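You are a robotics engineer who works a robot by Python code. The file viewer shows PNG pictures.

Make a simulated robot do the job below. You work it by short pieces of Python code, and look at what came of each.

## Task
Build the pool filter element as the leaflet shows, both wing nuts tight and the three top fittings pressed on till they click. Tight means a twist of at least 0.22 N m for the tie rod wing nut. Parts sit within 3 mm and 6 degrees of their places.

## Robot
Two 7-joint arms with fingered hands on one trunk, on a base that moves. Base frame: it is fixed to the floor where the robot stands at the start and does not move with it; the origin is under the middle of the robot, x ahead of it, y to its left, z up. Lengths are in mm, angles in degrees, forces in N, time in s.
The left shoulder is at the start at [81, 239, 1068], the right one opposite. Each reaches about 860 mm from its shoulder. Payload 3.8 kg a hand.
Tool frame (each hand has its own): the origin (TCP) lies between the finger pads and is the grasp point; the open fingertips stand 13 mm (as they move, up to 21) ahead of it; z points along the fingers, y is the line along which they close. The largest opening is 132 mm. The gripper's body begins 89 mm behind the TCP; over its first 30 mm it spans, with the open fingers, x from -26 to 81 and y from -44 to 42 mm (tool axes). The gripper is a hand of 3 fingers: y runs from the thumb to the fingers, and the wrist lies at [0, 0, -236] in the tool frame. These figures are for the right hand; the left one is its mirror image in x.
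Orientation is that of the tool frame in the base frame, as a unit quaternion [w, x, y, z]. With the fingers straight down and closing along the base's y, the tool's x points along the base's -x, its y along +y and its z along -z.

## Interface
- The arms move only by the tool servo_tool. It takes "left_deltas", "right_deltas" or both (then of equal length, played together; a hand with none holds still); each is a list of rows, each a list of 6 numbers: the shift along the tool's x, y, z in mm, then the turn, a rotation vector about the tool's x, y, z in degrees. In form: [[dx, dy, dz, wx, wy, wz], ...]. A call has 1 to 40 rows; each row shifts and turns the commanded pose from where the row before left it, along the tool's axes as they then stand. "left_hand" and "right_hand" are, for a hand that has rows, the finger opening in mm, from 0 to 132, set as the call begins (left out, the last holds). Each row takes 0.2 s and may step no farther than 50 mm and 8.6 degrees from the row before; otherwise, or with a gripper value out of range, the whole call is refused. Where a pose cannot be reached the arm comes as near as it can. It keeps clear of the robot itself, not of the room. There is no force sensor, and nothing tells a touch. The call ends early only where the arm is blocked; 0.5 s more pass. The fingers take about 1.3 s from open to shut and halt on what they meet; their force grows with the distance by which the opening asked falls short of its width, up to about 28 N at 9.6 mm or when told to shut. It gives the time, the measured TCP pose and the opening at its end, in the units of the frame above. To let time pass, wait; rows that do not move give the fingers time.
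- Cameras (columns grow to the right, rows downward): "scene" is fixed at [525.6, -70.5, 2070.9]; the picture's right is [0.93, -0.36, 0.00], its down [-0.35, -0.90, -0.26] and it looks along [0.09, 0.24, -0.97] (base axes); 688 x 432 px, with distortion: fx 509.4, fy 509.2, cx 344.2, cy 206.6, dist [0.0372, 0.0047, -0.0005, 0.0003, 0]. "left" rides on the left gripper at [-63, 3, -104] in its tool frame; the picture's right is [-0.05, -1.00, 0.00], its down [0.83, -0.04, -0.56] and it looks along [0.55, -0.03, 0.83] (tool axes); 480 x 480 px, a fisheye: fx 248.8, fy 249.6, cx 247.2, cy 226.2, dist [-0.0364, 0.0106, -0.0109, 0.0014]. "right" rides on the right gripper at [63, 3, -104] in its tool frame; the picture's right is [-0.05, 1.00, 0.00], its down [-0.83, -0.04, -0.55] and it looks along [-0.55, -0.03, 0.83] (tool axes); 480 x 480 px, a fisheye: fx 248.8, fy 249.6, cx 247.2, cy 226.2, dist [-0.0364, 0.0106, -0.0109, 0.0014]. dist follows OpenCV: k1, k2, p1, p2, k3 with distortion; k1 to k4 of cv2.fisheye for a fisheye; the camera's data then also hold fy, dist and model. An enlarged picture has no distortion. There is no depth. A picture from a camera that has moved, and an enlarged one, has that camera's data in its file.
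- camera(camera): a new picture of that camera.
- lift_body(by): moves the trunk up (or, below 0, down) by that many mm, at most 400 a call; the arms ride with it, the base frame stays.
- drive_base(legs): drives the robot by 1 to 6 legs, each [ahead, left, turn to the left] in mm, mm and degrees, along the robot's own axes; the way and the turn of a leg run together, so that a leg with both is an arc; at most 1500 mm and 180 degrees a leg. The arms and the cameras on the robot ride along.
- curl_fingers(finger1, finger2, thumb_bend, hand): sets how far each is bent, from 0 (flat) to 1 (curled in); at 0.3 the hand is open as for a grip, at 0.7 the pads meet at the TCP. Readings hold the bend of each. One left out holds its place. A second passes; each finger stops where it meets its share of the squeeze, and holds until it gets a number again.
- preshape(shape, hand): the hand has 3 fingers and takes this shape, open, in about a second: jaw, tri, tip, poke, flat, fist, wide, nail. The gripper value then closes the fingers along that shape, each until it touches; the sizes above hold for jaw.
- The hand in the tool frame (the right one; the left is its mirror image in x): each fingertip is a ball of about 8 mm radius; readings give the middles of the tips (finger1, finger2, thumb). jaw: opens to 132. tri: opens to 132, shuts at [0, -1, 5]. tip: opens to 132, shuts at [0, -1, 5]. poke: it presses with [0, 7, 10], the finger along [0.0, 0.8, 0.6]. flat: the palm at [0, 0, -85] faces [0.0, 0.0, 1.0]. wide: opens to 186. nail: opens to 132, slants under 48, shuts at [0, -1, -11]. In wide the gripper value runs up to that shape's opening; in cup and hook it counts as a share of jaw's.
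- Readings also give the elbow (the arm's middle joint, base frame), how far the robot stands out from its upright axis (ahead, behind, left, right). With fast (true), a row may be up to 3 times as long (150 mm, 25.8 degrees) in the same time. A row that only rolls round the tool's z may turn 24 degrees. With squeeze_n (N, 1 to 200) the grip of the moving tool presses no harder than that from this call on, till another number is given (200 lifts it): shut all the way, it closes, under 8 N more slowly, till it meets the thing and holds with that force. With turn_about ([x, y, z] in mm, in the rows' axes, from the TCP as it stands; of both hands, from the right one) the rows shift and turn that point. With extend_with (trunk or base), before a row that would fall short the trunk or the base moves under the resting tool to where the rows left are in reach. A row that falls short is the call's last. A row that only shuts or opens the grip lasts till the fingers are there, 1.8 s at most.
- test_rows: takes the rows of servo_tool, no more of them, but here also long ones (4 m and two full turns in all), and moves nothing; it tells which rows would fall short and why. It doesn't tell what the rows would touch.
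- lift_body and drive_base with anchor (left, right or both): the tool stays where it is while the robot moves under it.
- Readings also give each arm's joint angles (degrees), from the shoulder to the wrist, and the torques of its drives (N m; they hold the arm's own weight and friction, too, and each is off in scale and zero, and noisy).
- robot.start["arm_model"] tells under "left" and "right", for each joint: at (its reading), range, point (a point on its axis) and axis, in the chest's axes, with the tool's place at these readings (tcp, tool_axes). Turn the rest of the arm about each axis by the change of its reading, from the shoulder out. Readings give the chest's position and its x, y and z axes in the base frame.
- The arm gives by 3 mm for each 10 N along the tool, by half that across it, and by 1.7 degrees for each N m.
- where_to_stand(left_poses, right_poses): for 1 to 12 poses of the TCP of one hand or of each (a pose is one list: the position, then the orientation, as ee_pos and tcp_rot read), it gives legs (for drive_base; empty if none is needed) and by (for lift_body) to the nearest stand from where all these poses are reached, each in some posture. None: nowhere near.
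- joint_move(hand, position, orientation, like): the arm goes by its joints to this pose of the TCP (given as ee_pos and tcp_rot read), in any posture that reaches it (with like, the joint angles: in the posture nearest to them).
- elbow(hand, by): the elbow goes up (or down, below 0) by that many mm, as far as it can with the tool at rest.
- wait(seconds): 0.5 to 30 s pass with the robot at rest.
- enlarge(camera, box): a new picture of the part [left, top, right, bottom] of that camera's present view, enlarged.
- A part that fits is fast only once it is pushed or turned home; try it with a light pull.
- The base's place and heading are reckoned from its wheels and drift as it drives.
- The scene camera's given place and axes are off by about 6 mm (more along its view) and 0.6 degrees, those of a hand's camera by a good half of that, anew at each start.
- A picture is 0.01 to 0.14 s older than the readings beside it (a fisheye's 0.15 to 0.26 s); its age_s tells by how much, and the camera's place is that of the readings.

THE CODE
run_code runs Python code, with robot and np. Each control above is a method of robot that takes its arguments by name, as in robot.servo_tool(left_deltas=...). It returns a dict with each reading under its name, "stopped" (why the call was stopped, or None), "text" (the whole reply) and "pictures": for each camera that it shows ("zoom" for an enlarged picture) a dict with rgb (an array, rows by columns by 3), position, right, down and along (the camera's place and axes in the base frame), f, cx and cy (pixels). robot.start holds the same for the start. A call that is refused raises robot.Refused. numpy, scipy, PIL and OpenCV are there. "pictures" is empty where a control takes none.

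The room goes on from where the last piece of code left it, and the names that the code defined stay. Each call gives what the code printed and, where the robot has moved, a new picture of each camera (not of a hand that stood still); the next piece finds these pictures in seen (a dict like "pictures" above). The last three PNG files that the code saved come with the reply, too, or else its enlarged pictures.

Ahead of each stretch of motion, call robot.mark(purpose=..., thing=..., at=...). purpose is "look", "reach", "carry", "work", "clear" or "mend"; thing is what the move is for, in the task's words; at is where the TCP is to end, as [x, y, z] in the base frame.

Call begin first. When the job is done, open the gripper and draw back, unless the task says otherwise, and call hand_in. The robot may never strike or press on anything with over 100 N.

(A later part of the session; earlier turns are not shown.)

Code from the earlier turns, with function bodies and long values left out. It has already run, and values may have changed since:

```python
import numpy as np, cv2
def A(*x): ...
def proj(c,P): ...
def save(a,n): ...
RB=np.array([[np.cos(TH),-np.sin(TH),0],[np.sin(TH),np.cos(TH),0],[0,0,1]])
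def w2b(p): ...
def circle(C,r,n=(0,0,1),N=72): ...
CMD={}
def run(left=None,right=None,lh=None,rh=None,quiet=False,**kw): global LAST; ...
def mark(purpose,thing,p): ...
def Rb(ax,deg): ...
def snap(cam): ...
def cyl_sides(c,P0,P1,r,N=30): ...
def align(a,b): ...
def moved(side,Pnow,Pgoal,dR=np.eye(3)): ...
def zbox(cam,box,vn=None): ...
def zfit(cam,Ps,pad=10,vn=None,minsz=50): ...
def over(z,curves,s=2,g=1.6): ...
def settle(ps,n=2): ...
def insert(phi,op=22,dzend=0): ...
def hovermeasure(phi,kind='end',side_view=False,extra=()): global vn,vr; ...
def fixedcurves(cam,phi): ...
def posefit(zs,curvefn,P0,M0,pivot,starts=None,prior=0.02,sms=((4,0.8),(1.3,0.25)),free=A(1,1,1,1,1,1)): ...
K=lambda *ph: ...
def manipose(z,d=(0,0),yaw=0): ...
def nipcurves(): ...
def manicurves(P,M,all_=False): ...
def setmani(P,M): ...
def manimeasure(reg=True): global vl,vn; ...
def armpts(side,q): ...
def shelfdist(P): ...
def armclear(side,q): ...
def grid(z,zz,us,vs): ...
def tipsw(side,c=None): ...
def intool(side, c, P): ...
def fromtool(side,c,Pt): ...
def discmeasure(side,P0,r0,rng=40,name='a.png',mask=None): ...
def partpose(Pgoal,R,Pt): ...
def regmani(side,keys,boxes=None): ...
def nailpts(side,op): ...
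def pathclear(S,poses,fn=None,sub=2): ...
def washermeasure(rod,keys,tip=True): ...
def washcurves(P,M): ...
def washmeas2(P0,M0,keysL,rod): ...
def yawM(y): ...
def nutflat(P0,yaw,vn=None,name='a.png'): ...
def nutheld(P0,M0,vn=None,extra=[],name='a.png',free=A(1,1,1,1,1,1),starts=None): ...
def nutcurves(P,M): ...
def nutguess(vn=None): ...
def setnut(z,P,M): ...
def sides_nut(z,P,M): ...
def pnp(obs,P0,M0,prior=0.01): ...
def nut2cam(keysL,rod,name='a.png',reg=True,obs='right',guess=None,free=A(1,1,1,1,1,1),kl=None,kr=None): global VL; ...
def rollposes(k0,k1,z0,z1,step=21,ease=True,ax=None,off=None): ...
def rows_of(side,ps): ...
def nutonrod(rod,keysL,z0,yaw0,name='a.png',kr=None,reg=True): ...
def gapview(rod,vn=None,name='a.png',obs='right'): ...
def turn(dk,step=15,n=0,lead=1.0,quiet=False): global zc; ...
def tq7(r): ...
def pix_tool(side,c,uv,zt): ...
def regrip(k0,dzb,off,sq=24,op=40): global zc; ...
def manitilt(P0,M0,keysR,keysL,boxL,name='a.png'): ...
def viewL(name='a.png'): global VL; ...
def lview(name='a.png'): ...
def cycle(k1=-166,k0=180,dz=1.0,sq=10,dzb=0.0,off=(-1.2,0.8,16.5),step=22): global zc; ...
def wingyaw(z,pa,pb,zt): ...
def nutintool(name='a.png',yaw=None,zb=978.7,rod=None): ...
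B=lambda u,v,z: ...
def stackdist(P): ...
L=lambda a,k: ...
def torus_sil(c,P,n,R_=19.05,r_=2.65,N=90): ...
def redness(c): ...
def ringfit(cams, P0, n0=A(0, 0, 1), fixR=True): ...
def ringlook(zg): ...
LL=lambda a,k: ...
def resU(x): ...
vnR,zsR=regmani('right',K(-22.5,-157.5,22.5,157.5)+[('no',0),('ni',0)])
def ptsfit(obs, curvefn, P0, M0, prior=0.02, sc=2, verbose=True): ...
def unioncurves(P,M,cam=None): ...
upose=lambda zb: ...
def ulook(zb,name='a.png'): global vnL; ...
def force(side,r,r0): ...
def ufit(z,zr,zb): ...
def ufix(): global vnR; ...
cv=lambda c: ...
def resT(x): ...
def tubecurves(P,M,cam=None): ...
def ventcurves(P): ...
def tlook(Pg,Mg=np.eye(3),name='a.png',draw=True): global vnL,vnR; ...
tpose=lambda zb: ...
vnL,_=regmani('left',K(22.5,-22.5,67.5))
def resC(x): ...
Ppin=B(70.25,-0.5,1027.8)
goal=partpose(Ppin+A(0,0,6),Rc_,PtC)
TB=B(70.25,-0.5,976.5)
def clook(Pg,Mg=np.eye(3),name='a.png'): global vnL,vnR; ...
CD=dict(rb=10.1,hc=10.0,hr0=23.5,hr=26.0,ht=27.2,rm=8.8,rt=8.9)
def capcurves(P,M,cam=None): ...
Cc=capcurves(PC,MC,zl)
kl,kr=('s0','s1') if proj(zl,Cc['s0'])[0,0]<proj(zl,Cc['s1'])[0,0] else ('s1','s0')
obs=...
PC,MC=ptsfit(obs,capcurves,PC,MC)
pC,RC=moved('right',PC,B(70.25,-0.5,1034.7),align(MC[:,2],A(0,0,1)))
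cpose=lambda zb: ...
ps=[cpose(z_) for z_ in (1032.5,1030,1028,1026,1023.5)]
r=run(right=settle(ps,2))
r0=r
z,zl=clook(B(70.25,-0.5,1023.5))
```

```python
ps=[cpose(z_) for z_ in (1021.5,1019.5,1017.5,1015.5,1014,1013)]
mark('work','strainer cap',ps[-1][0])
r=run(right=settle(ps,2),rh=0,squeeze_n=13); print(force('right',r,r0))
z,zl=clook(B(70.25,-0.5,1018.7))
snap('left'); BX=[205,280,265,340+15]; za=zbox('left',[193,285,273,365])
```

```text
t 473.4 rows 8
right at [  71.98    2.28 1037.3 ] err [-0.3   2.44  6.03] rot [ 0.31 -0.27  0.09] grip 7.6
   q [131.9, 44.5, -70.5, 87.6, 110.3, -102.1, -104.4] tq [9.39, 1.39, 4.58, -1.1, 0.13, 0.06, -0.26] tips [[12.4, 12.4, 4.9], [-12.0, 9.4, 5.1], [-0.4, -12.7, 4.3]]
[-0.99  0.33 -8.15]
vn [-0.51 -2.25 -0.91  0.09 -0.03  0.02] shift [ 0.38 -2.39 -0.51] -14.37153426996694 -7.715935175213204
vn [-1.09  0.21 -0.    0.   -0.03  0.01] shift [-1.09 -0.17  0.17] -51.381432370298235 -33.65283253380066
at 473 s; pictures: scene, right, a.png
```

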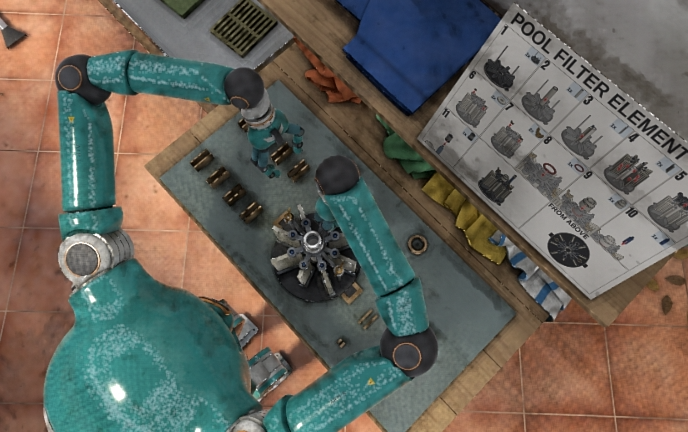

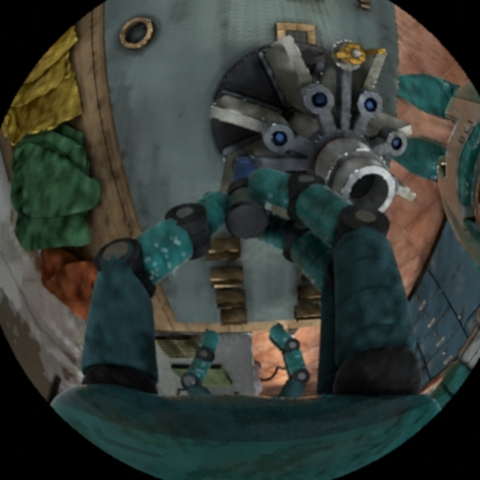

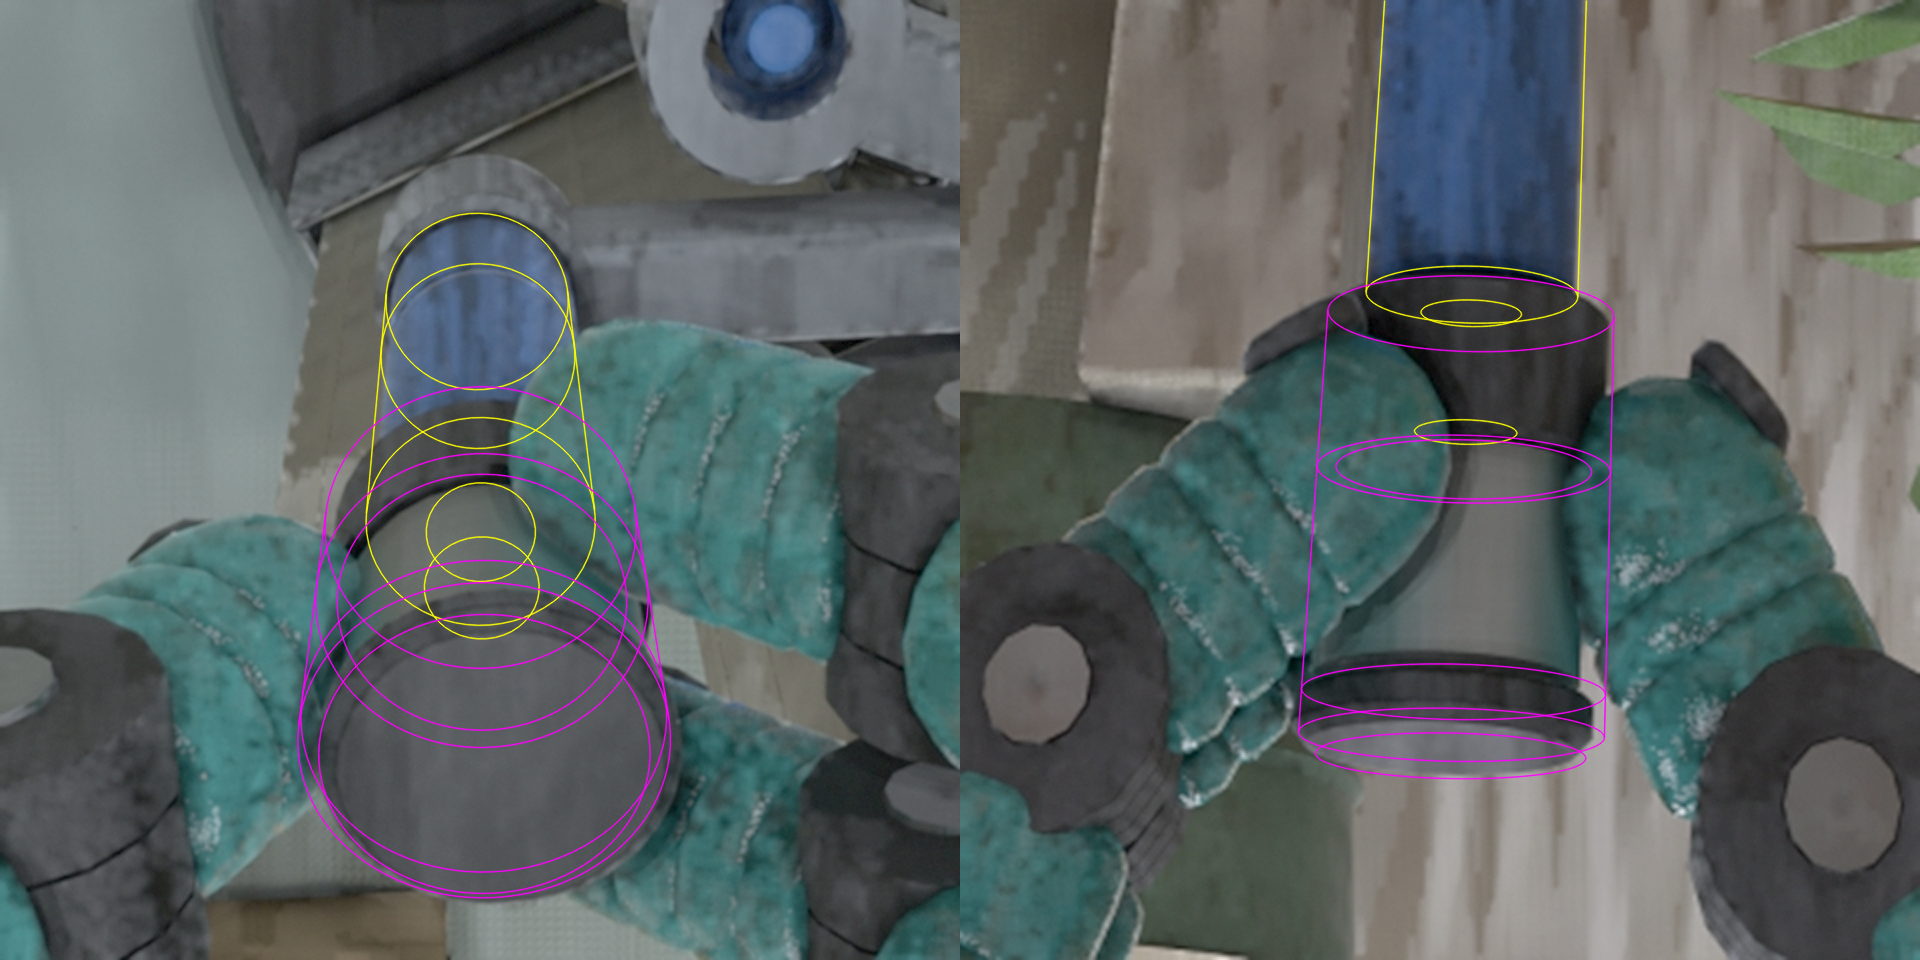

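```python
zl2=zfit('left',[circle(TB+A(0,0,-6),15),circle(TB+A(0,0,72),15)],pad=2,vn=vnL)
cvs=[(C,(255,255,0)) for k,C in tubecurves(TB,np.eye(3),zl2).items() if k in('s0','s1','b')]+[(C,(255,0,255)) for k,C in capcurves(B(70.25,-0.5,1018.7),np.eye(3),zl2).items() if k in('s0','s1','t')]
save(np.hstack([over(zl,[],2,1.9),over(zl2,cvs,2,1.7)]),'a.png')
```

```text
at 473 s; pictures: a.png
```

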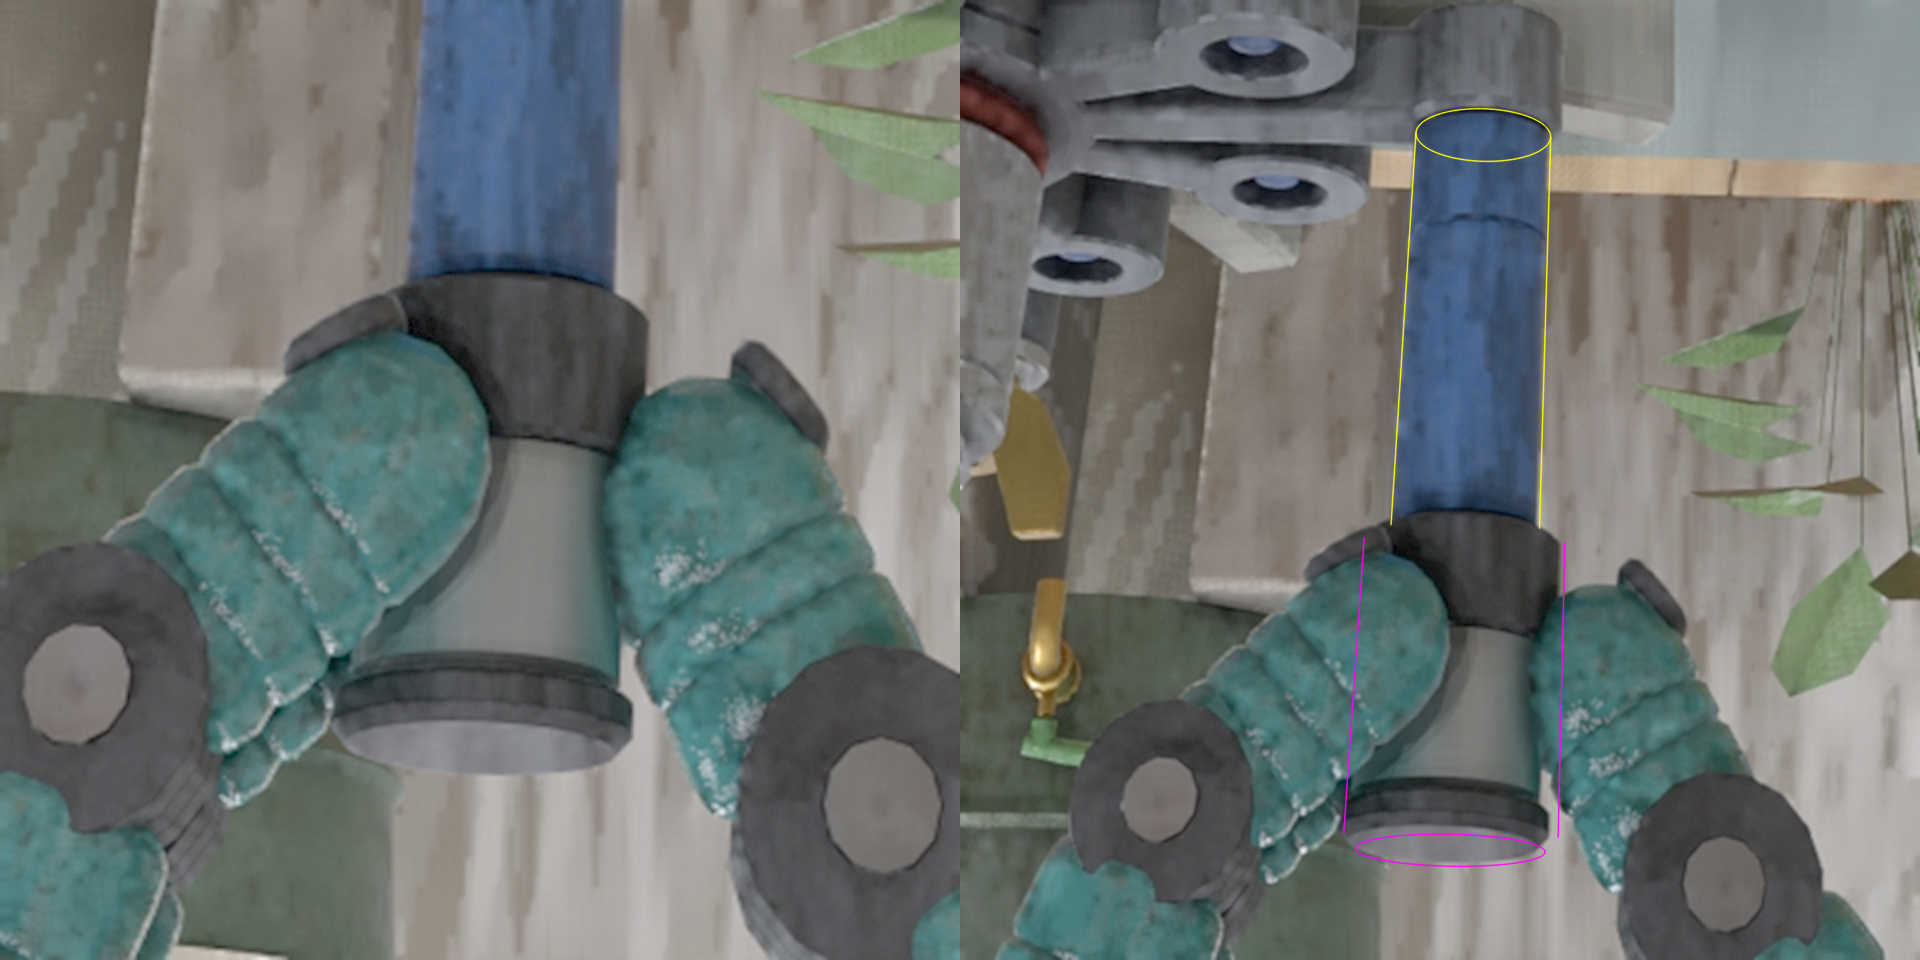

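```python
ps=[cpose(z_) for z_ in (1016.5,1020,1022.3)]
mark('work','strainer cap',ps[-1][0])
r=run(right=settle(ps,2)); print(force('right',r,r0))
snap('left'); zb_=zbox('left',[193,285,273,365])
save(np.hstack([over(za,[],2,1.7),over(zb_,[],2,1.7)]),'a.png')
```

```text
t 474.6 rows 5
right at [  72.55    1.29 1041.9 ] err [0.27 1.45 1.33] rot [ 0.09 -0.14  0.16] grip 7.2
   q [132.3, 44.3, -70.2, 86.8, 110.6, -102.9, -104.6] tq [12.42, 2.4, 7.85, -1.87, 0.07, -0.18, -0.18] tips [[12.4, 12.4, 4.9], [-12.0, 9.4, 5.1], [-0.4, -12.7, 4.3]]
[-1.23  0.66  0.1 ]
at 475 s; pictures: scene, right, a.png
```

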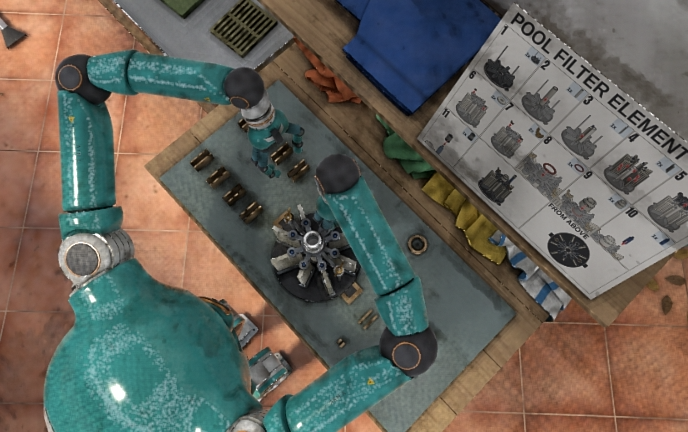

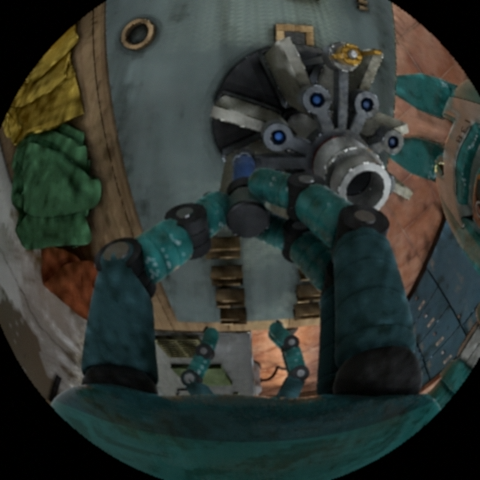

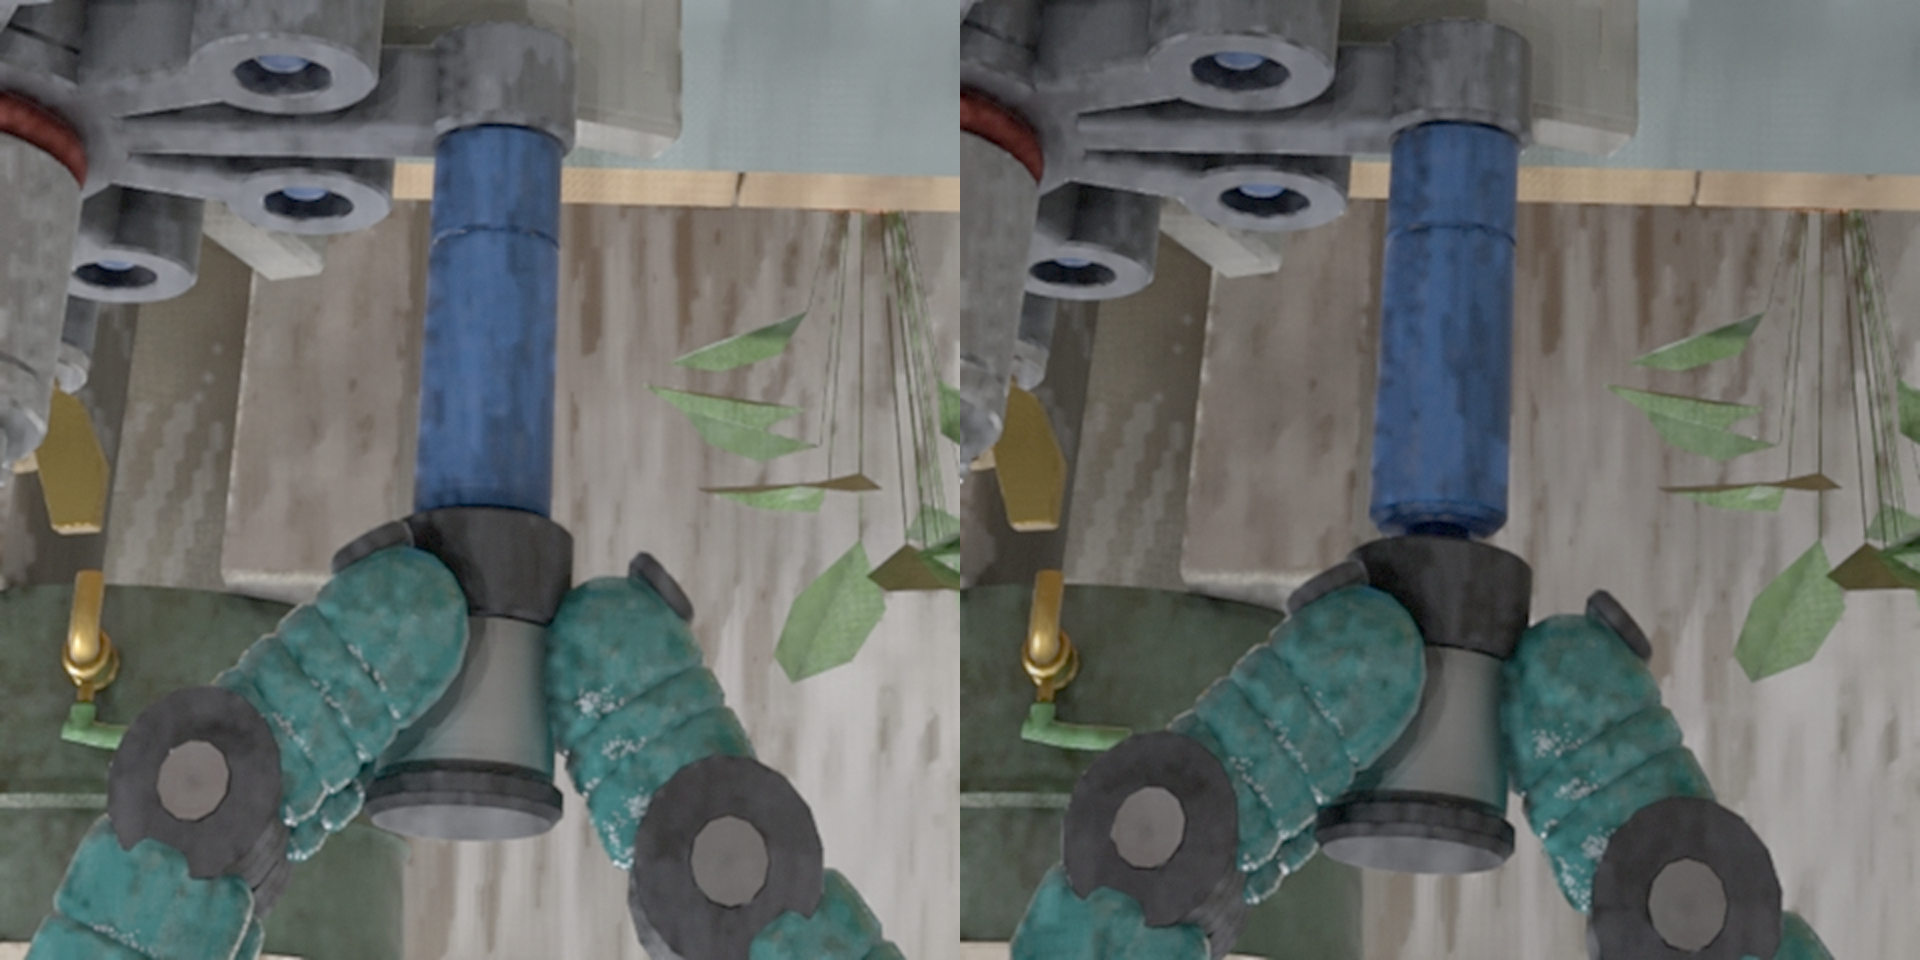

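```python
pC=pC+RB@A(0.4,0,0)
ps=[cpose(z_) for z_ in (1026,1029.5,1031)]
mark('mend','strainer cap',ps[-1][0])
r=run(right=settle(ps,2)); r0=r
z,zl=clook(B(70.25,-0.5,1031))
```

```text
t 475.6 rows 5
right at [  73.14    0.08 1050.2 ] err [0.45 0.24 0.93] rot [ 0.09 -0.14  0.16] grip 7.2
   q [134.3, 44.5, -71.2, 85.8, 112.0, -103.1, -105.3] tq [13.0, 2.5, 7.62, -1.61, -0.06, -0.07, -0.17] tips [[12.4, 12.4, 4.9], [-12.0, 9.4, 5.1], [-0.4, -12.7, 4.3]]
vn [ 0.21 -2.14 -1.27  0.09  0.01  0.02] shift [-0.33 -2.48 -0.12] -15.456784828430461 -8.74393979564982
vn [-1.18  0.2   0.14 -0.04 -0.02  0.02] shift [-1.17 -0.28  0.08] -54.2165166698753 -31.236035699329307
at 476 s; pictures: scene, right, a.png
```

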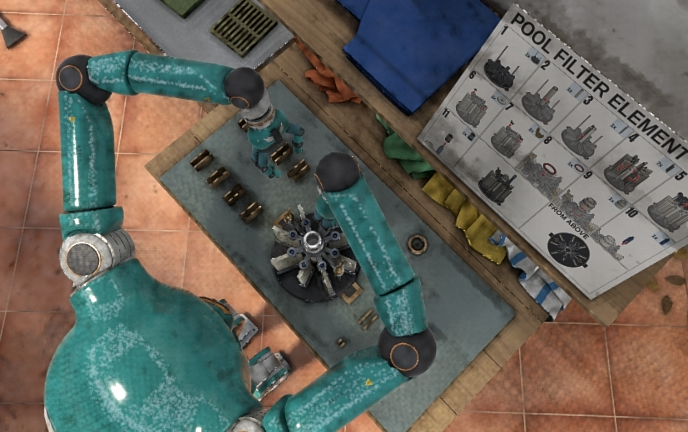

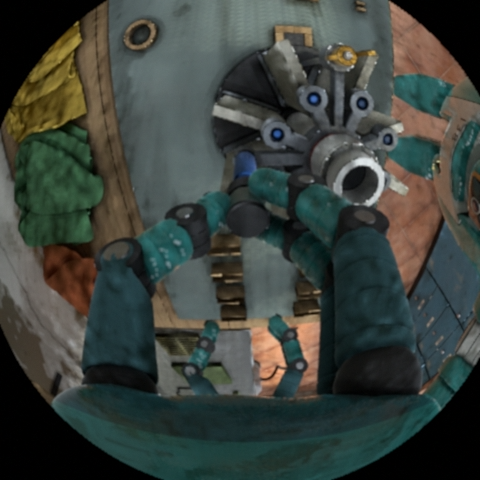

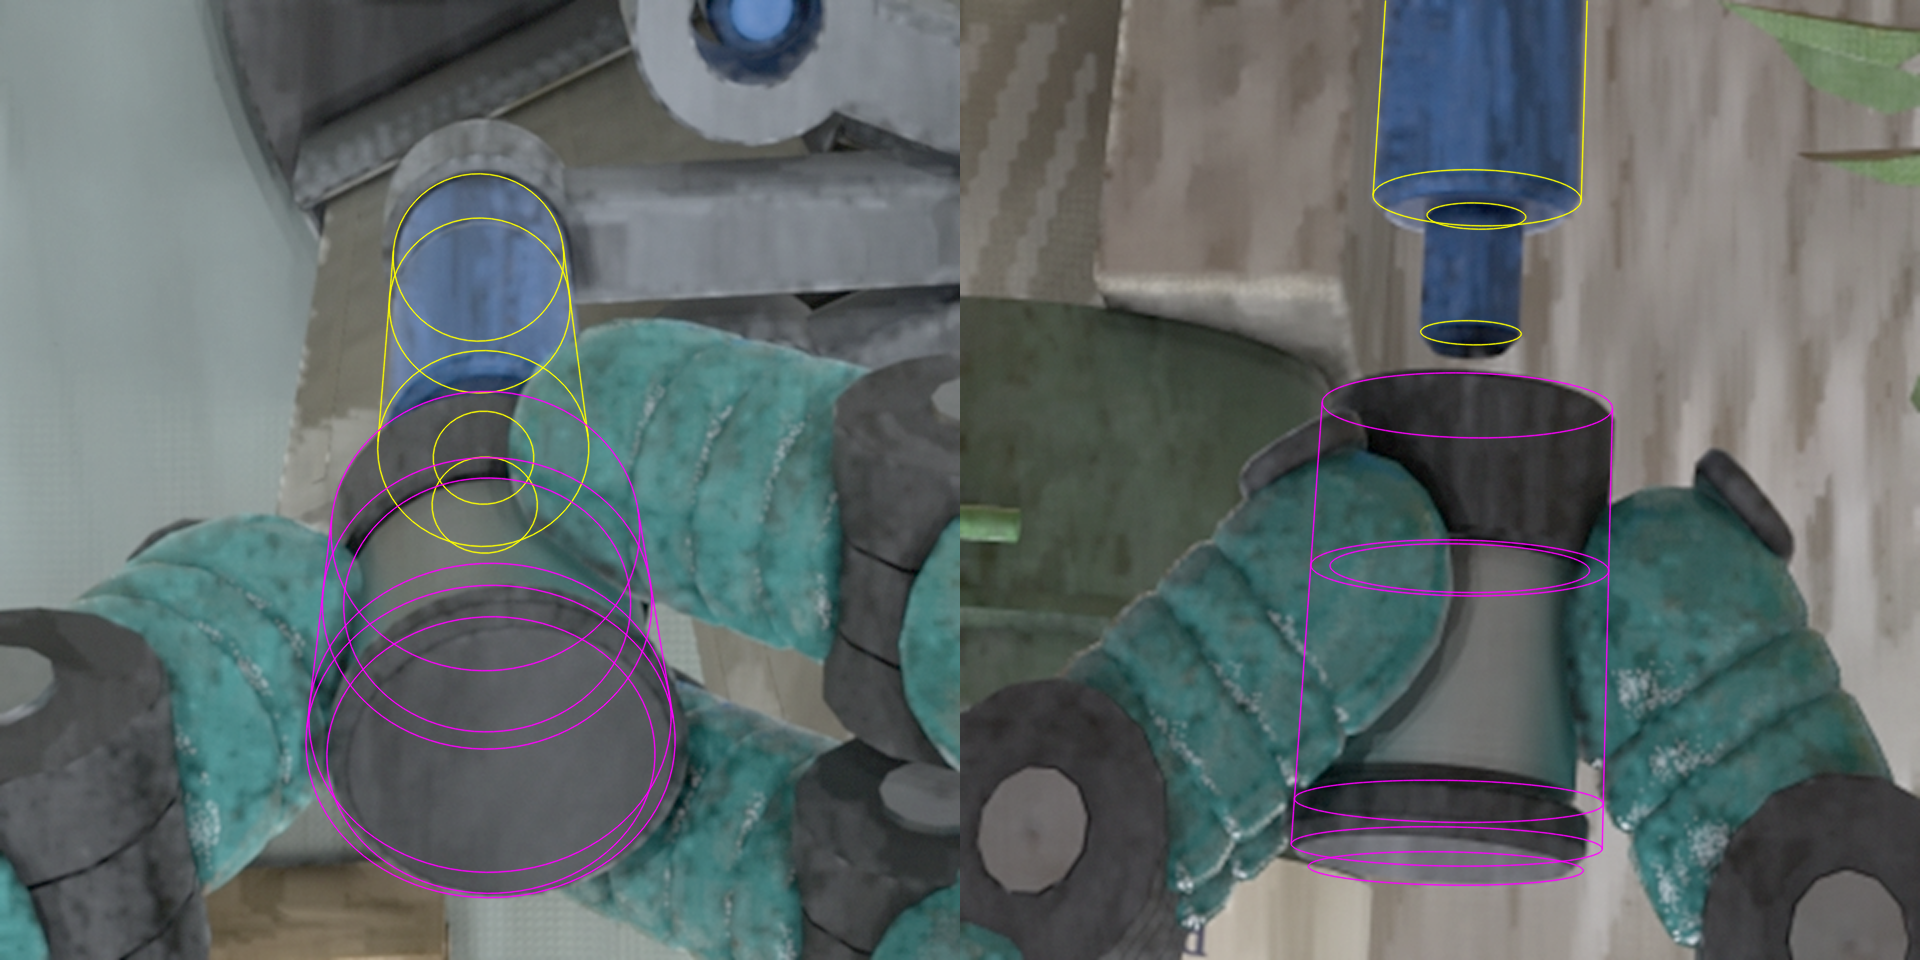

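```python
pC,RC=moved('right',B(70.3,-0.5,1031),B(70.25,-0.5,1034.7),Rb([0,1,0],1.7))
print(RB.T@Rb([0,1,0],1.7)@A(0,0,1))
ps=[cpose(z_) for z_ in (1029.5,1027.5,1025,1022,1019,1016,1013,1010.5,1008.5)]
mark('work','strainer cap',ps[-1][0])
r=run(right=settle(ps,2),rh=0,squeeze_n=15); print(force('right',r,r0))
z,zl=clook(B(70.25,-0.5,1018.7))
snap('left'); za=zbox('left',[193,285,273,365])
```

```text
[0.03 0.   1.  ]
t 477.9 rows 11
right at [  73.01    0.03 1036.5 ] err [-0.17  0.18  9.81] rot [ 0.56 -0.28  0.08] grip 8.5
   q [132.3, 44.3, -71.0, 85.8, 111.8, -102.5, -105.6] tq [6.49, 0.47, 1.39, -0.33, -0.13, -0.18, -0.22] tips [[12.3, 10.8, 4.7], [-11.9, 10.4, 3.5], [0.3, -12.0, 3.5]]
[  0.32  -1.38 -16.65]
vn [ 0.06 -1.58 -0.9   0.06  0.02  0.01] shift [-0.15 -1.81 -0.13] -14.59743389128668 -8.000656261088173
vn [-0.08  0.49  0.49  0.01  0.06  0.04] shift [-0.05 -0.69  0.08] -51.769729254937516 -44.63128237541925
at 478 s; pictures: scene, right, a.png
```

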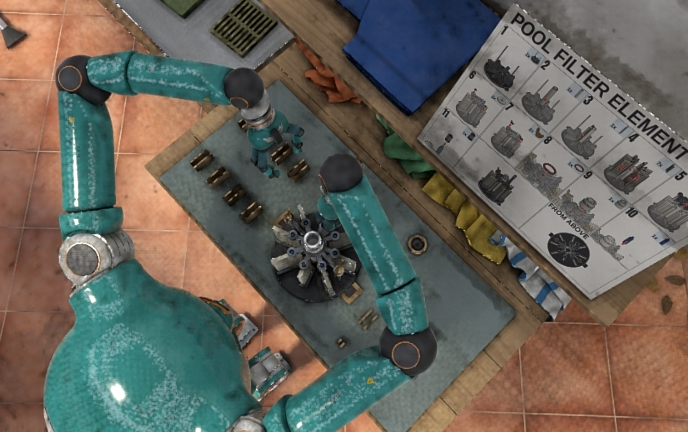

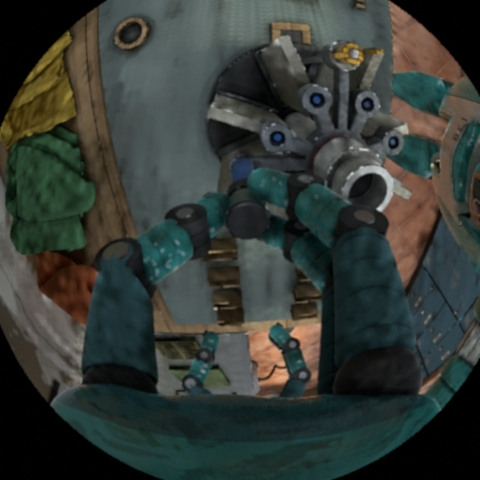

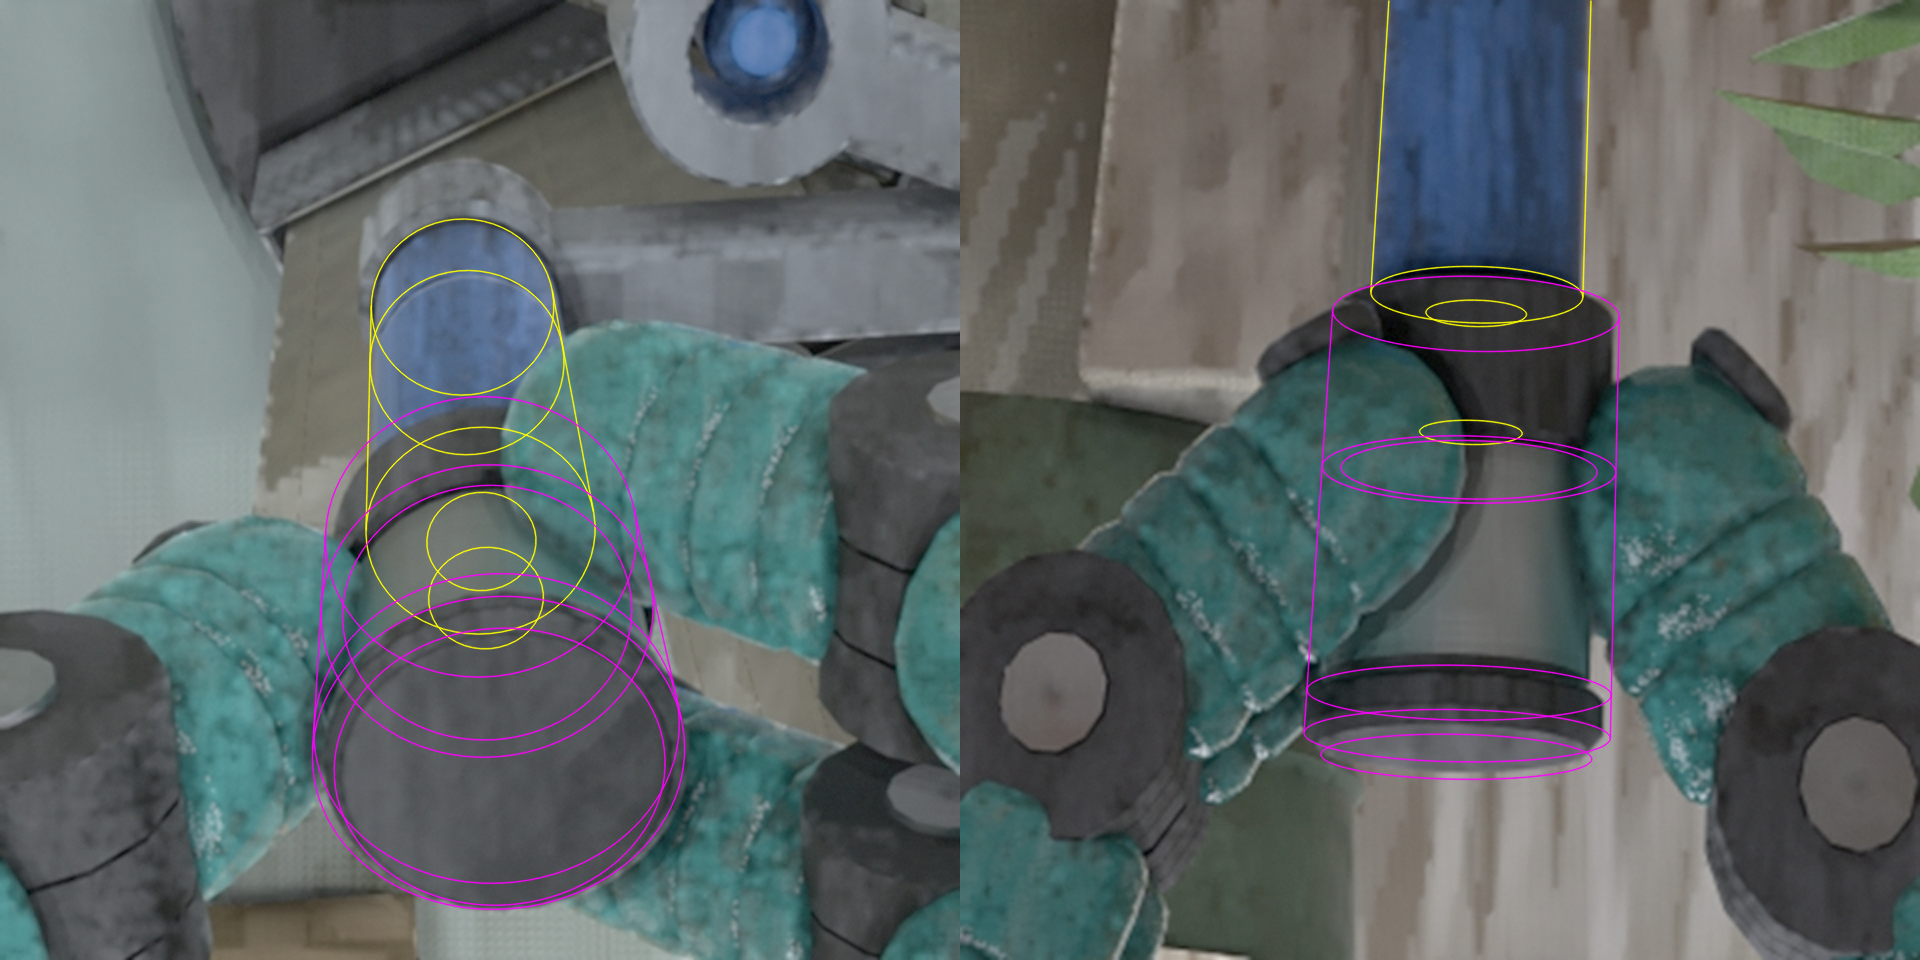

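```python
ps=[cpose(z_) for z_ in (1013,1017.5,1020,1021.3)]
mark('work','strainer cap',ps[-1][0])
r=run(right=settle(ps,2)); print(force('right',r,r0))
snap('left'); zb_=zbox('left',[193,285,273,365])
save(np.hstack([over(za,[],2,1.7),over(zb_,[],2,1.7)]),'a.png')
```

```text
t 479.5 rows 6
right at [  71.9     0.48 1040.6 ] err [-1.28  0.64  1.11] rot [0.05 0.06 0.09] grip 7.7
   q [132.7, 44.0, -70.8, 85.0, 112.1, -103.5, -105.7] tq [11.96, 2.16, 7.42, -1.43, 0.0, 0.02, -0.23] tips [[12.1, 11.1, 6.0], [-12.7, 9.9, 5.0], [0.2, -12.1, 3.6]]
[-0.08  0.34 -1.95]
at 480 s; pictures: scene, right, a.png
```

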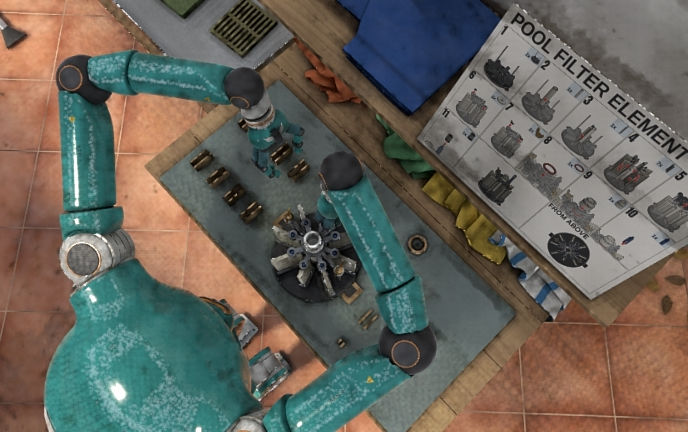

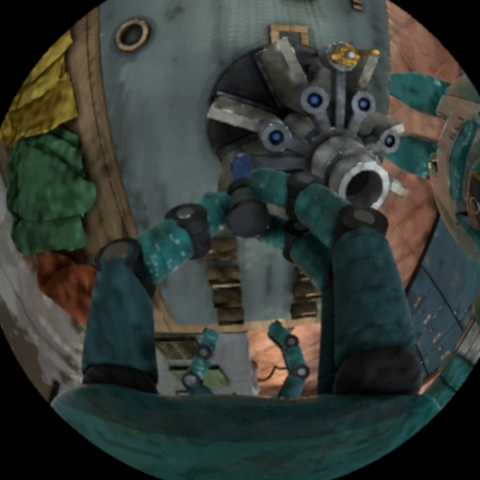

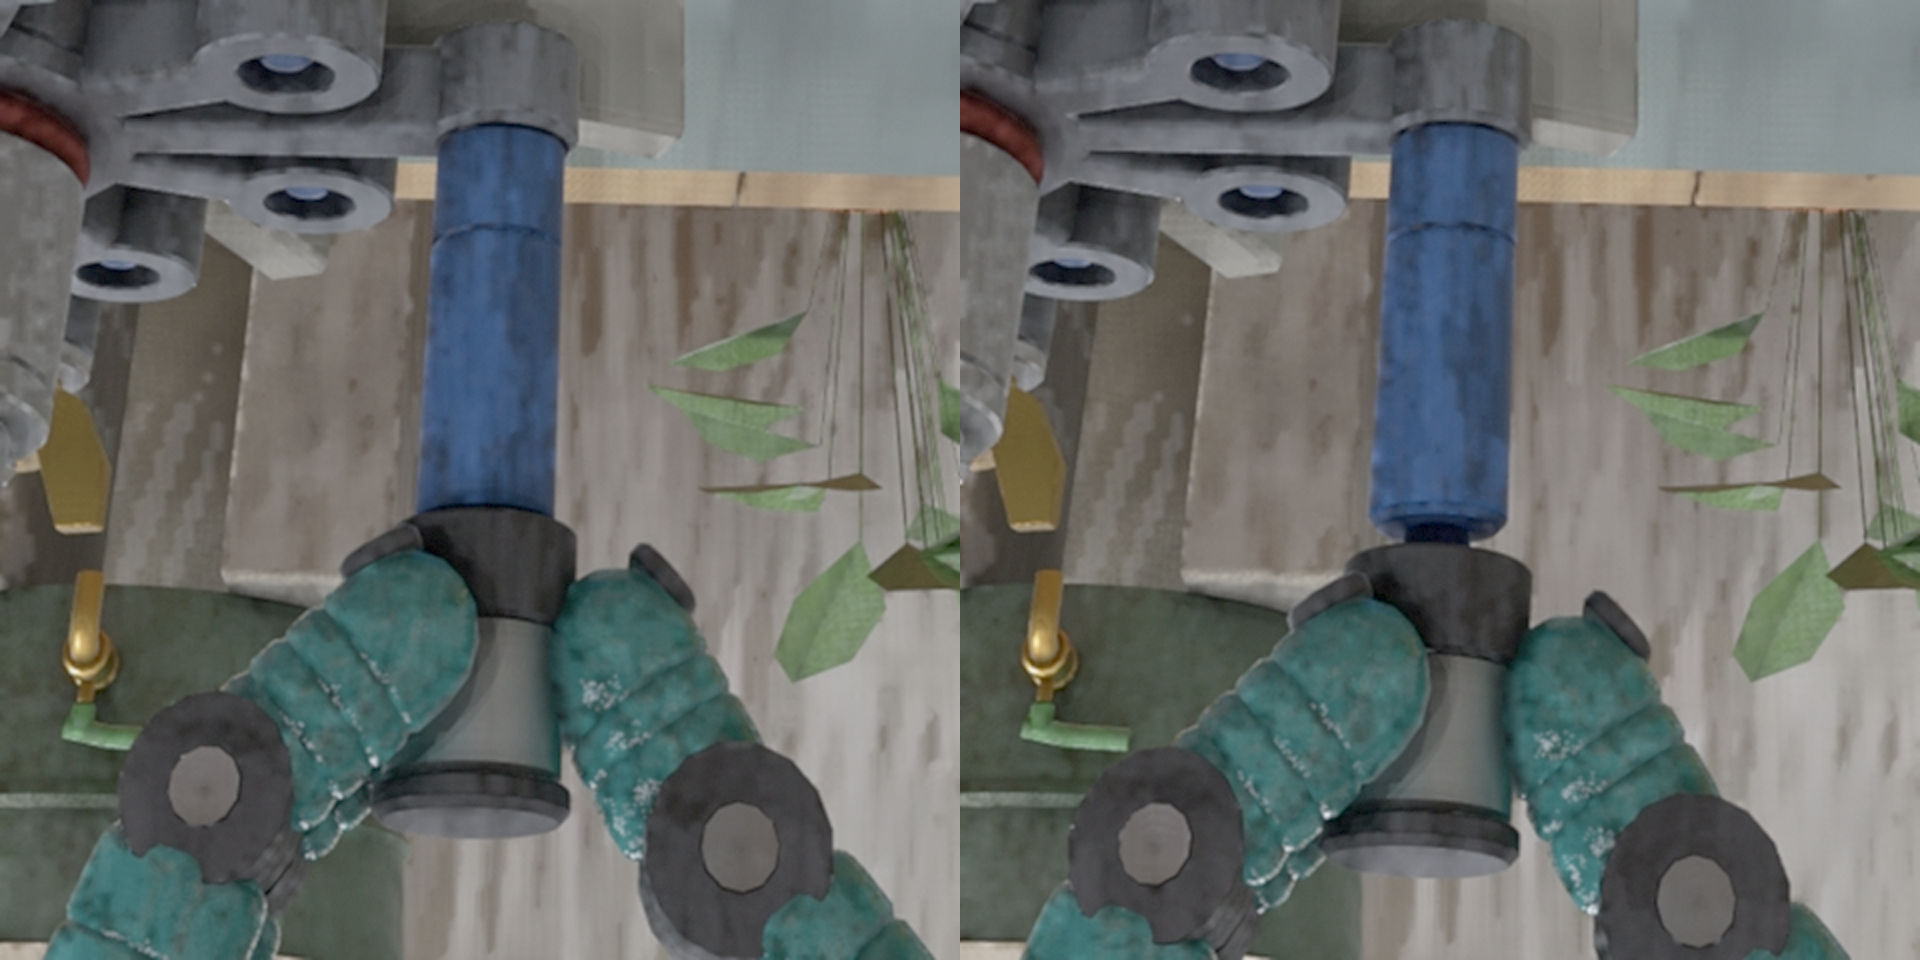

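```python
pC=pC+A(0,0,-1.6)   # the cap has crept up in the fingers
ps=[cpose(z_) for z_ in (1027,1033,1039,1041)]
mark('mend','strainer cap',ps[-1][0])
r=run(right=settle(ps,2)); r0=r
z,zl=clook(B(70.25,-0.5,1041))
```

```text
t 480.8 rows 6
right at [  73.02    1.64 1058.5 ] err [-0.16  1.8   0.91] rot [0.05 0.06 0.09] grip 7.7
   q [134.1, 43.5, -69.9, 82.8, 112.8, -105.4, -106.3] tq [12.68, 2.72, 7.71, -1.75, 0.04, -0.07, -0.2] tips [[12.1, 11.1, 6.0], [-12.7, 9.9, 5.0], [0.2, -12.1, 3.6]]
vn [ 0.3  -1.55 -0.59  0.07  0.02 -0.01] shift [-0.4  -1.6  -0.34] -16.02252624108403 -8.382195258306133
vn [ 0.25  0.77  0.36 -0.02  0.04  0.02] shift [ 0.28 -0.75  0.37] -52.54910772550416 -27.088493253095933
at 481 s; pictures: scene, right, a.png
```

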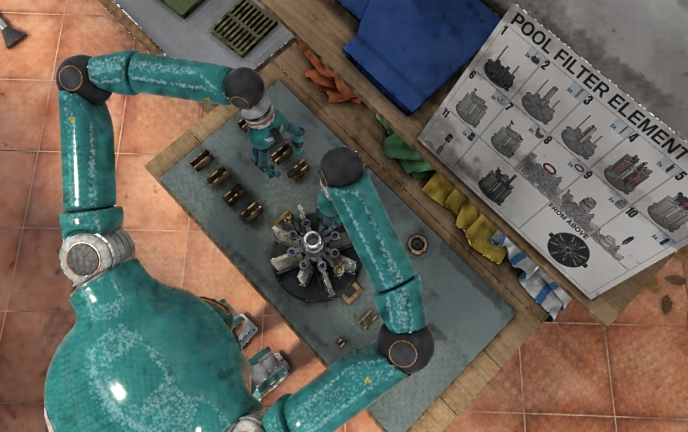

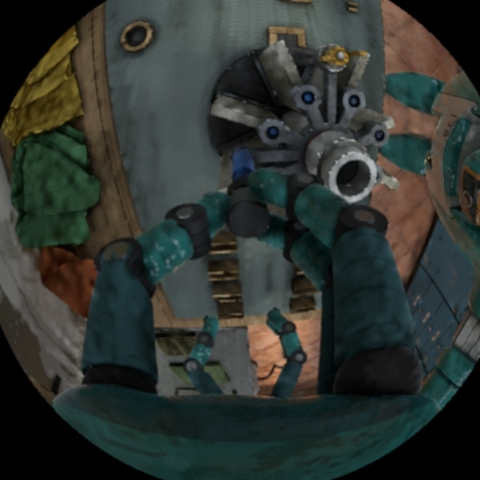

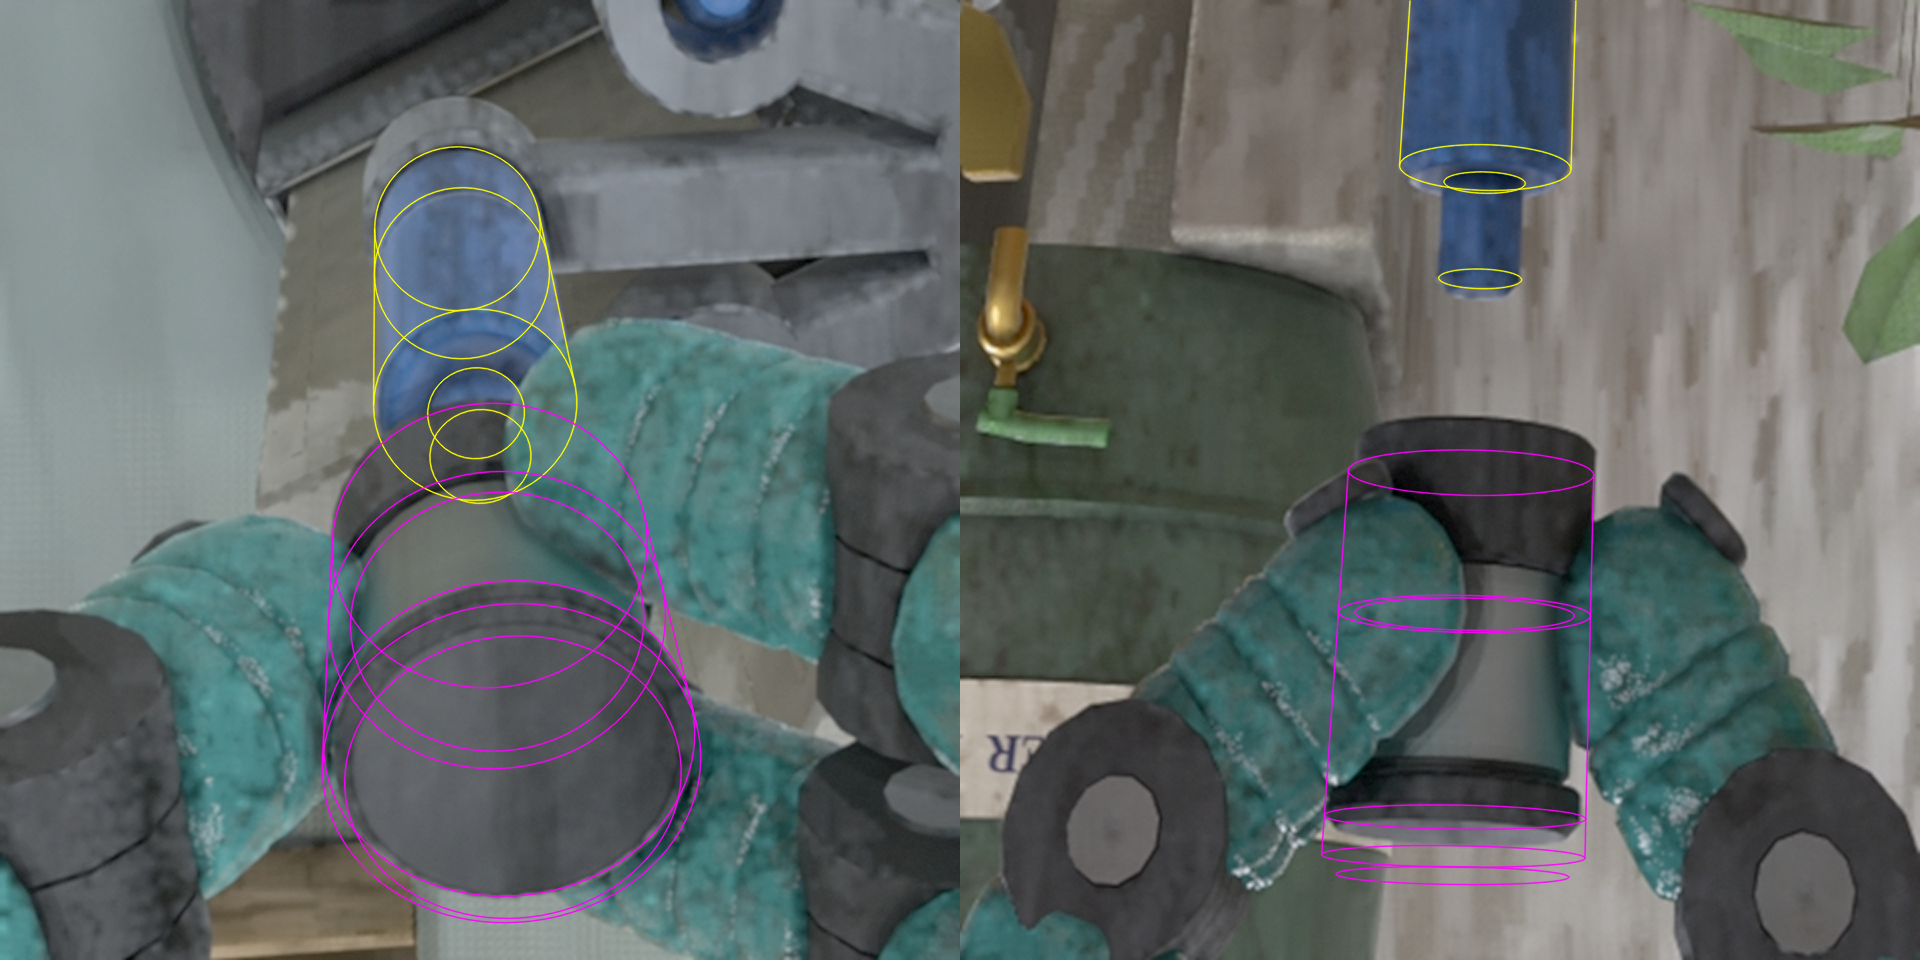

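```python
r=robot.wait(seconds=0.5); LAST=r; r0=r; print(w2b(r['right_ee_pos']),w2b(CMD['right'][0]),r['right_joint torques'])
z,zl=clook(B(70.25,-0.5,1039))
```

```text
[  72.98    1.55 1058.5 ] [  73.18   -0.16 1057.59] [12.61, 2.9, 7.57, -2.19, -0.06, -0.07, -0.2]
vn [ 0.3  -1.76 -0.4   0.05  0.03 -0.03] shift [-0.42 -1.67 -0.62] -15.870947647135978 -8.34587113938929
vn [ 0.24  0.71  0.42 -0.03  0.04 -0.01] shift [ 0.28 -0.76  0.29] -52.332023377440805 -27.09094561635841
at 481 s; pictures: scene, a.png
```

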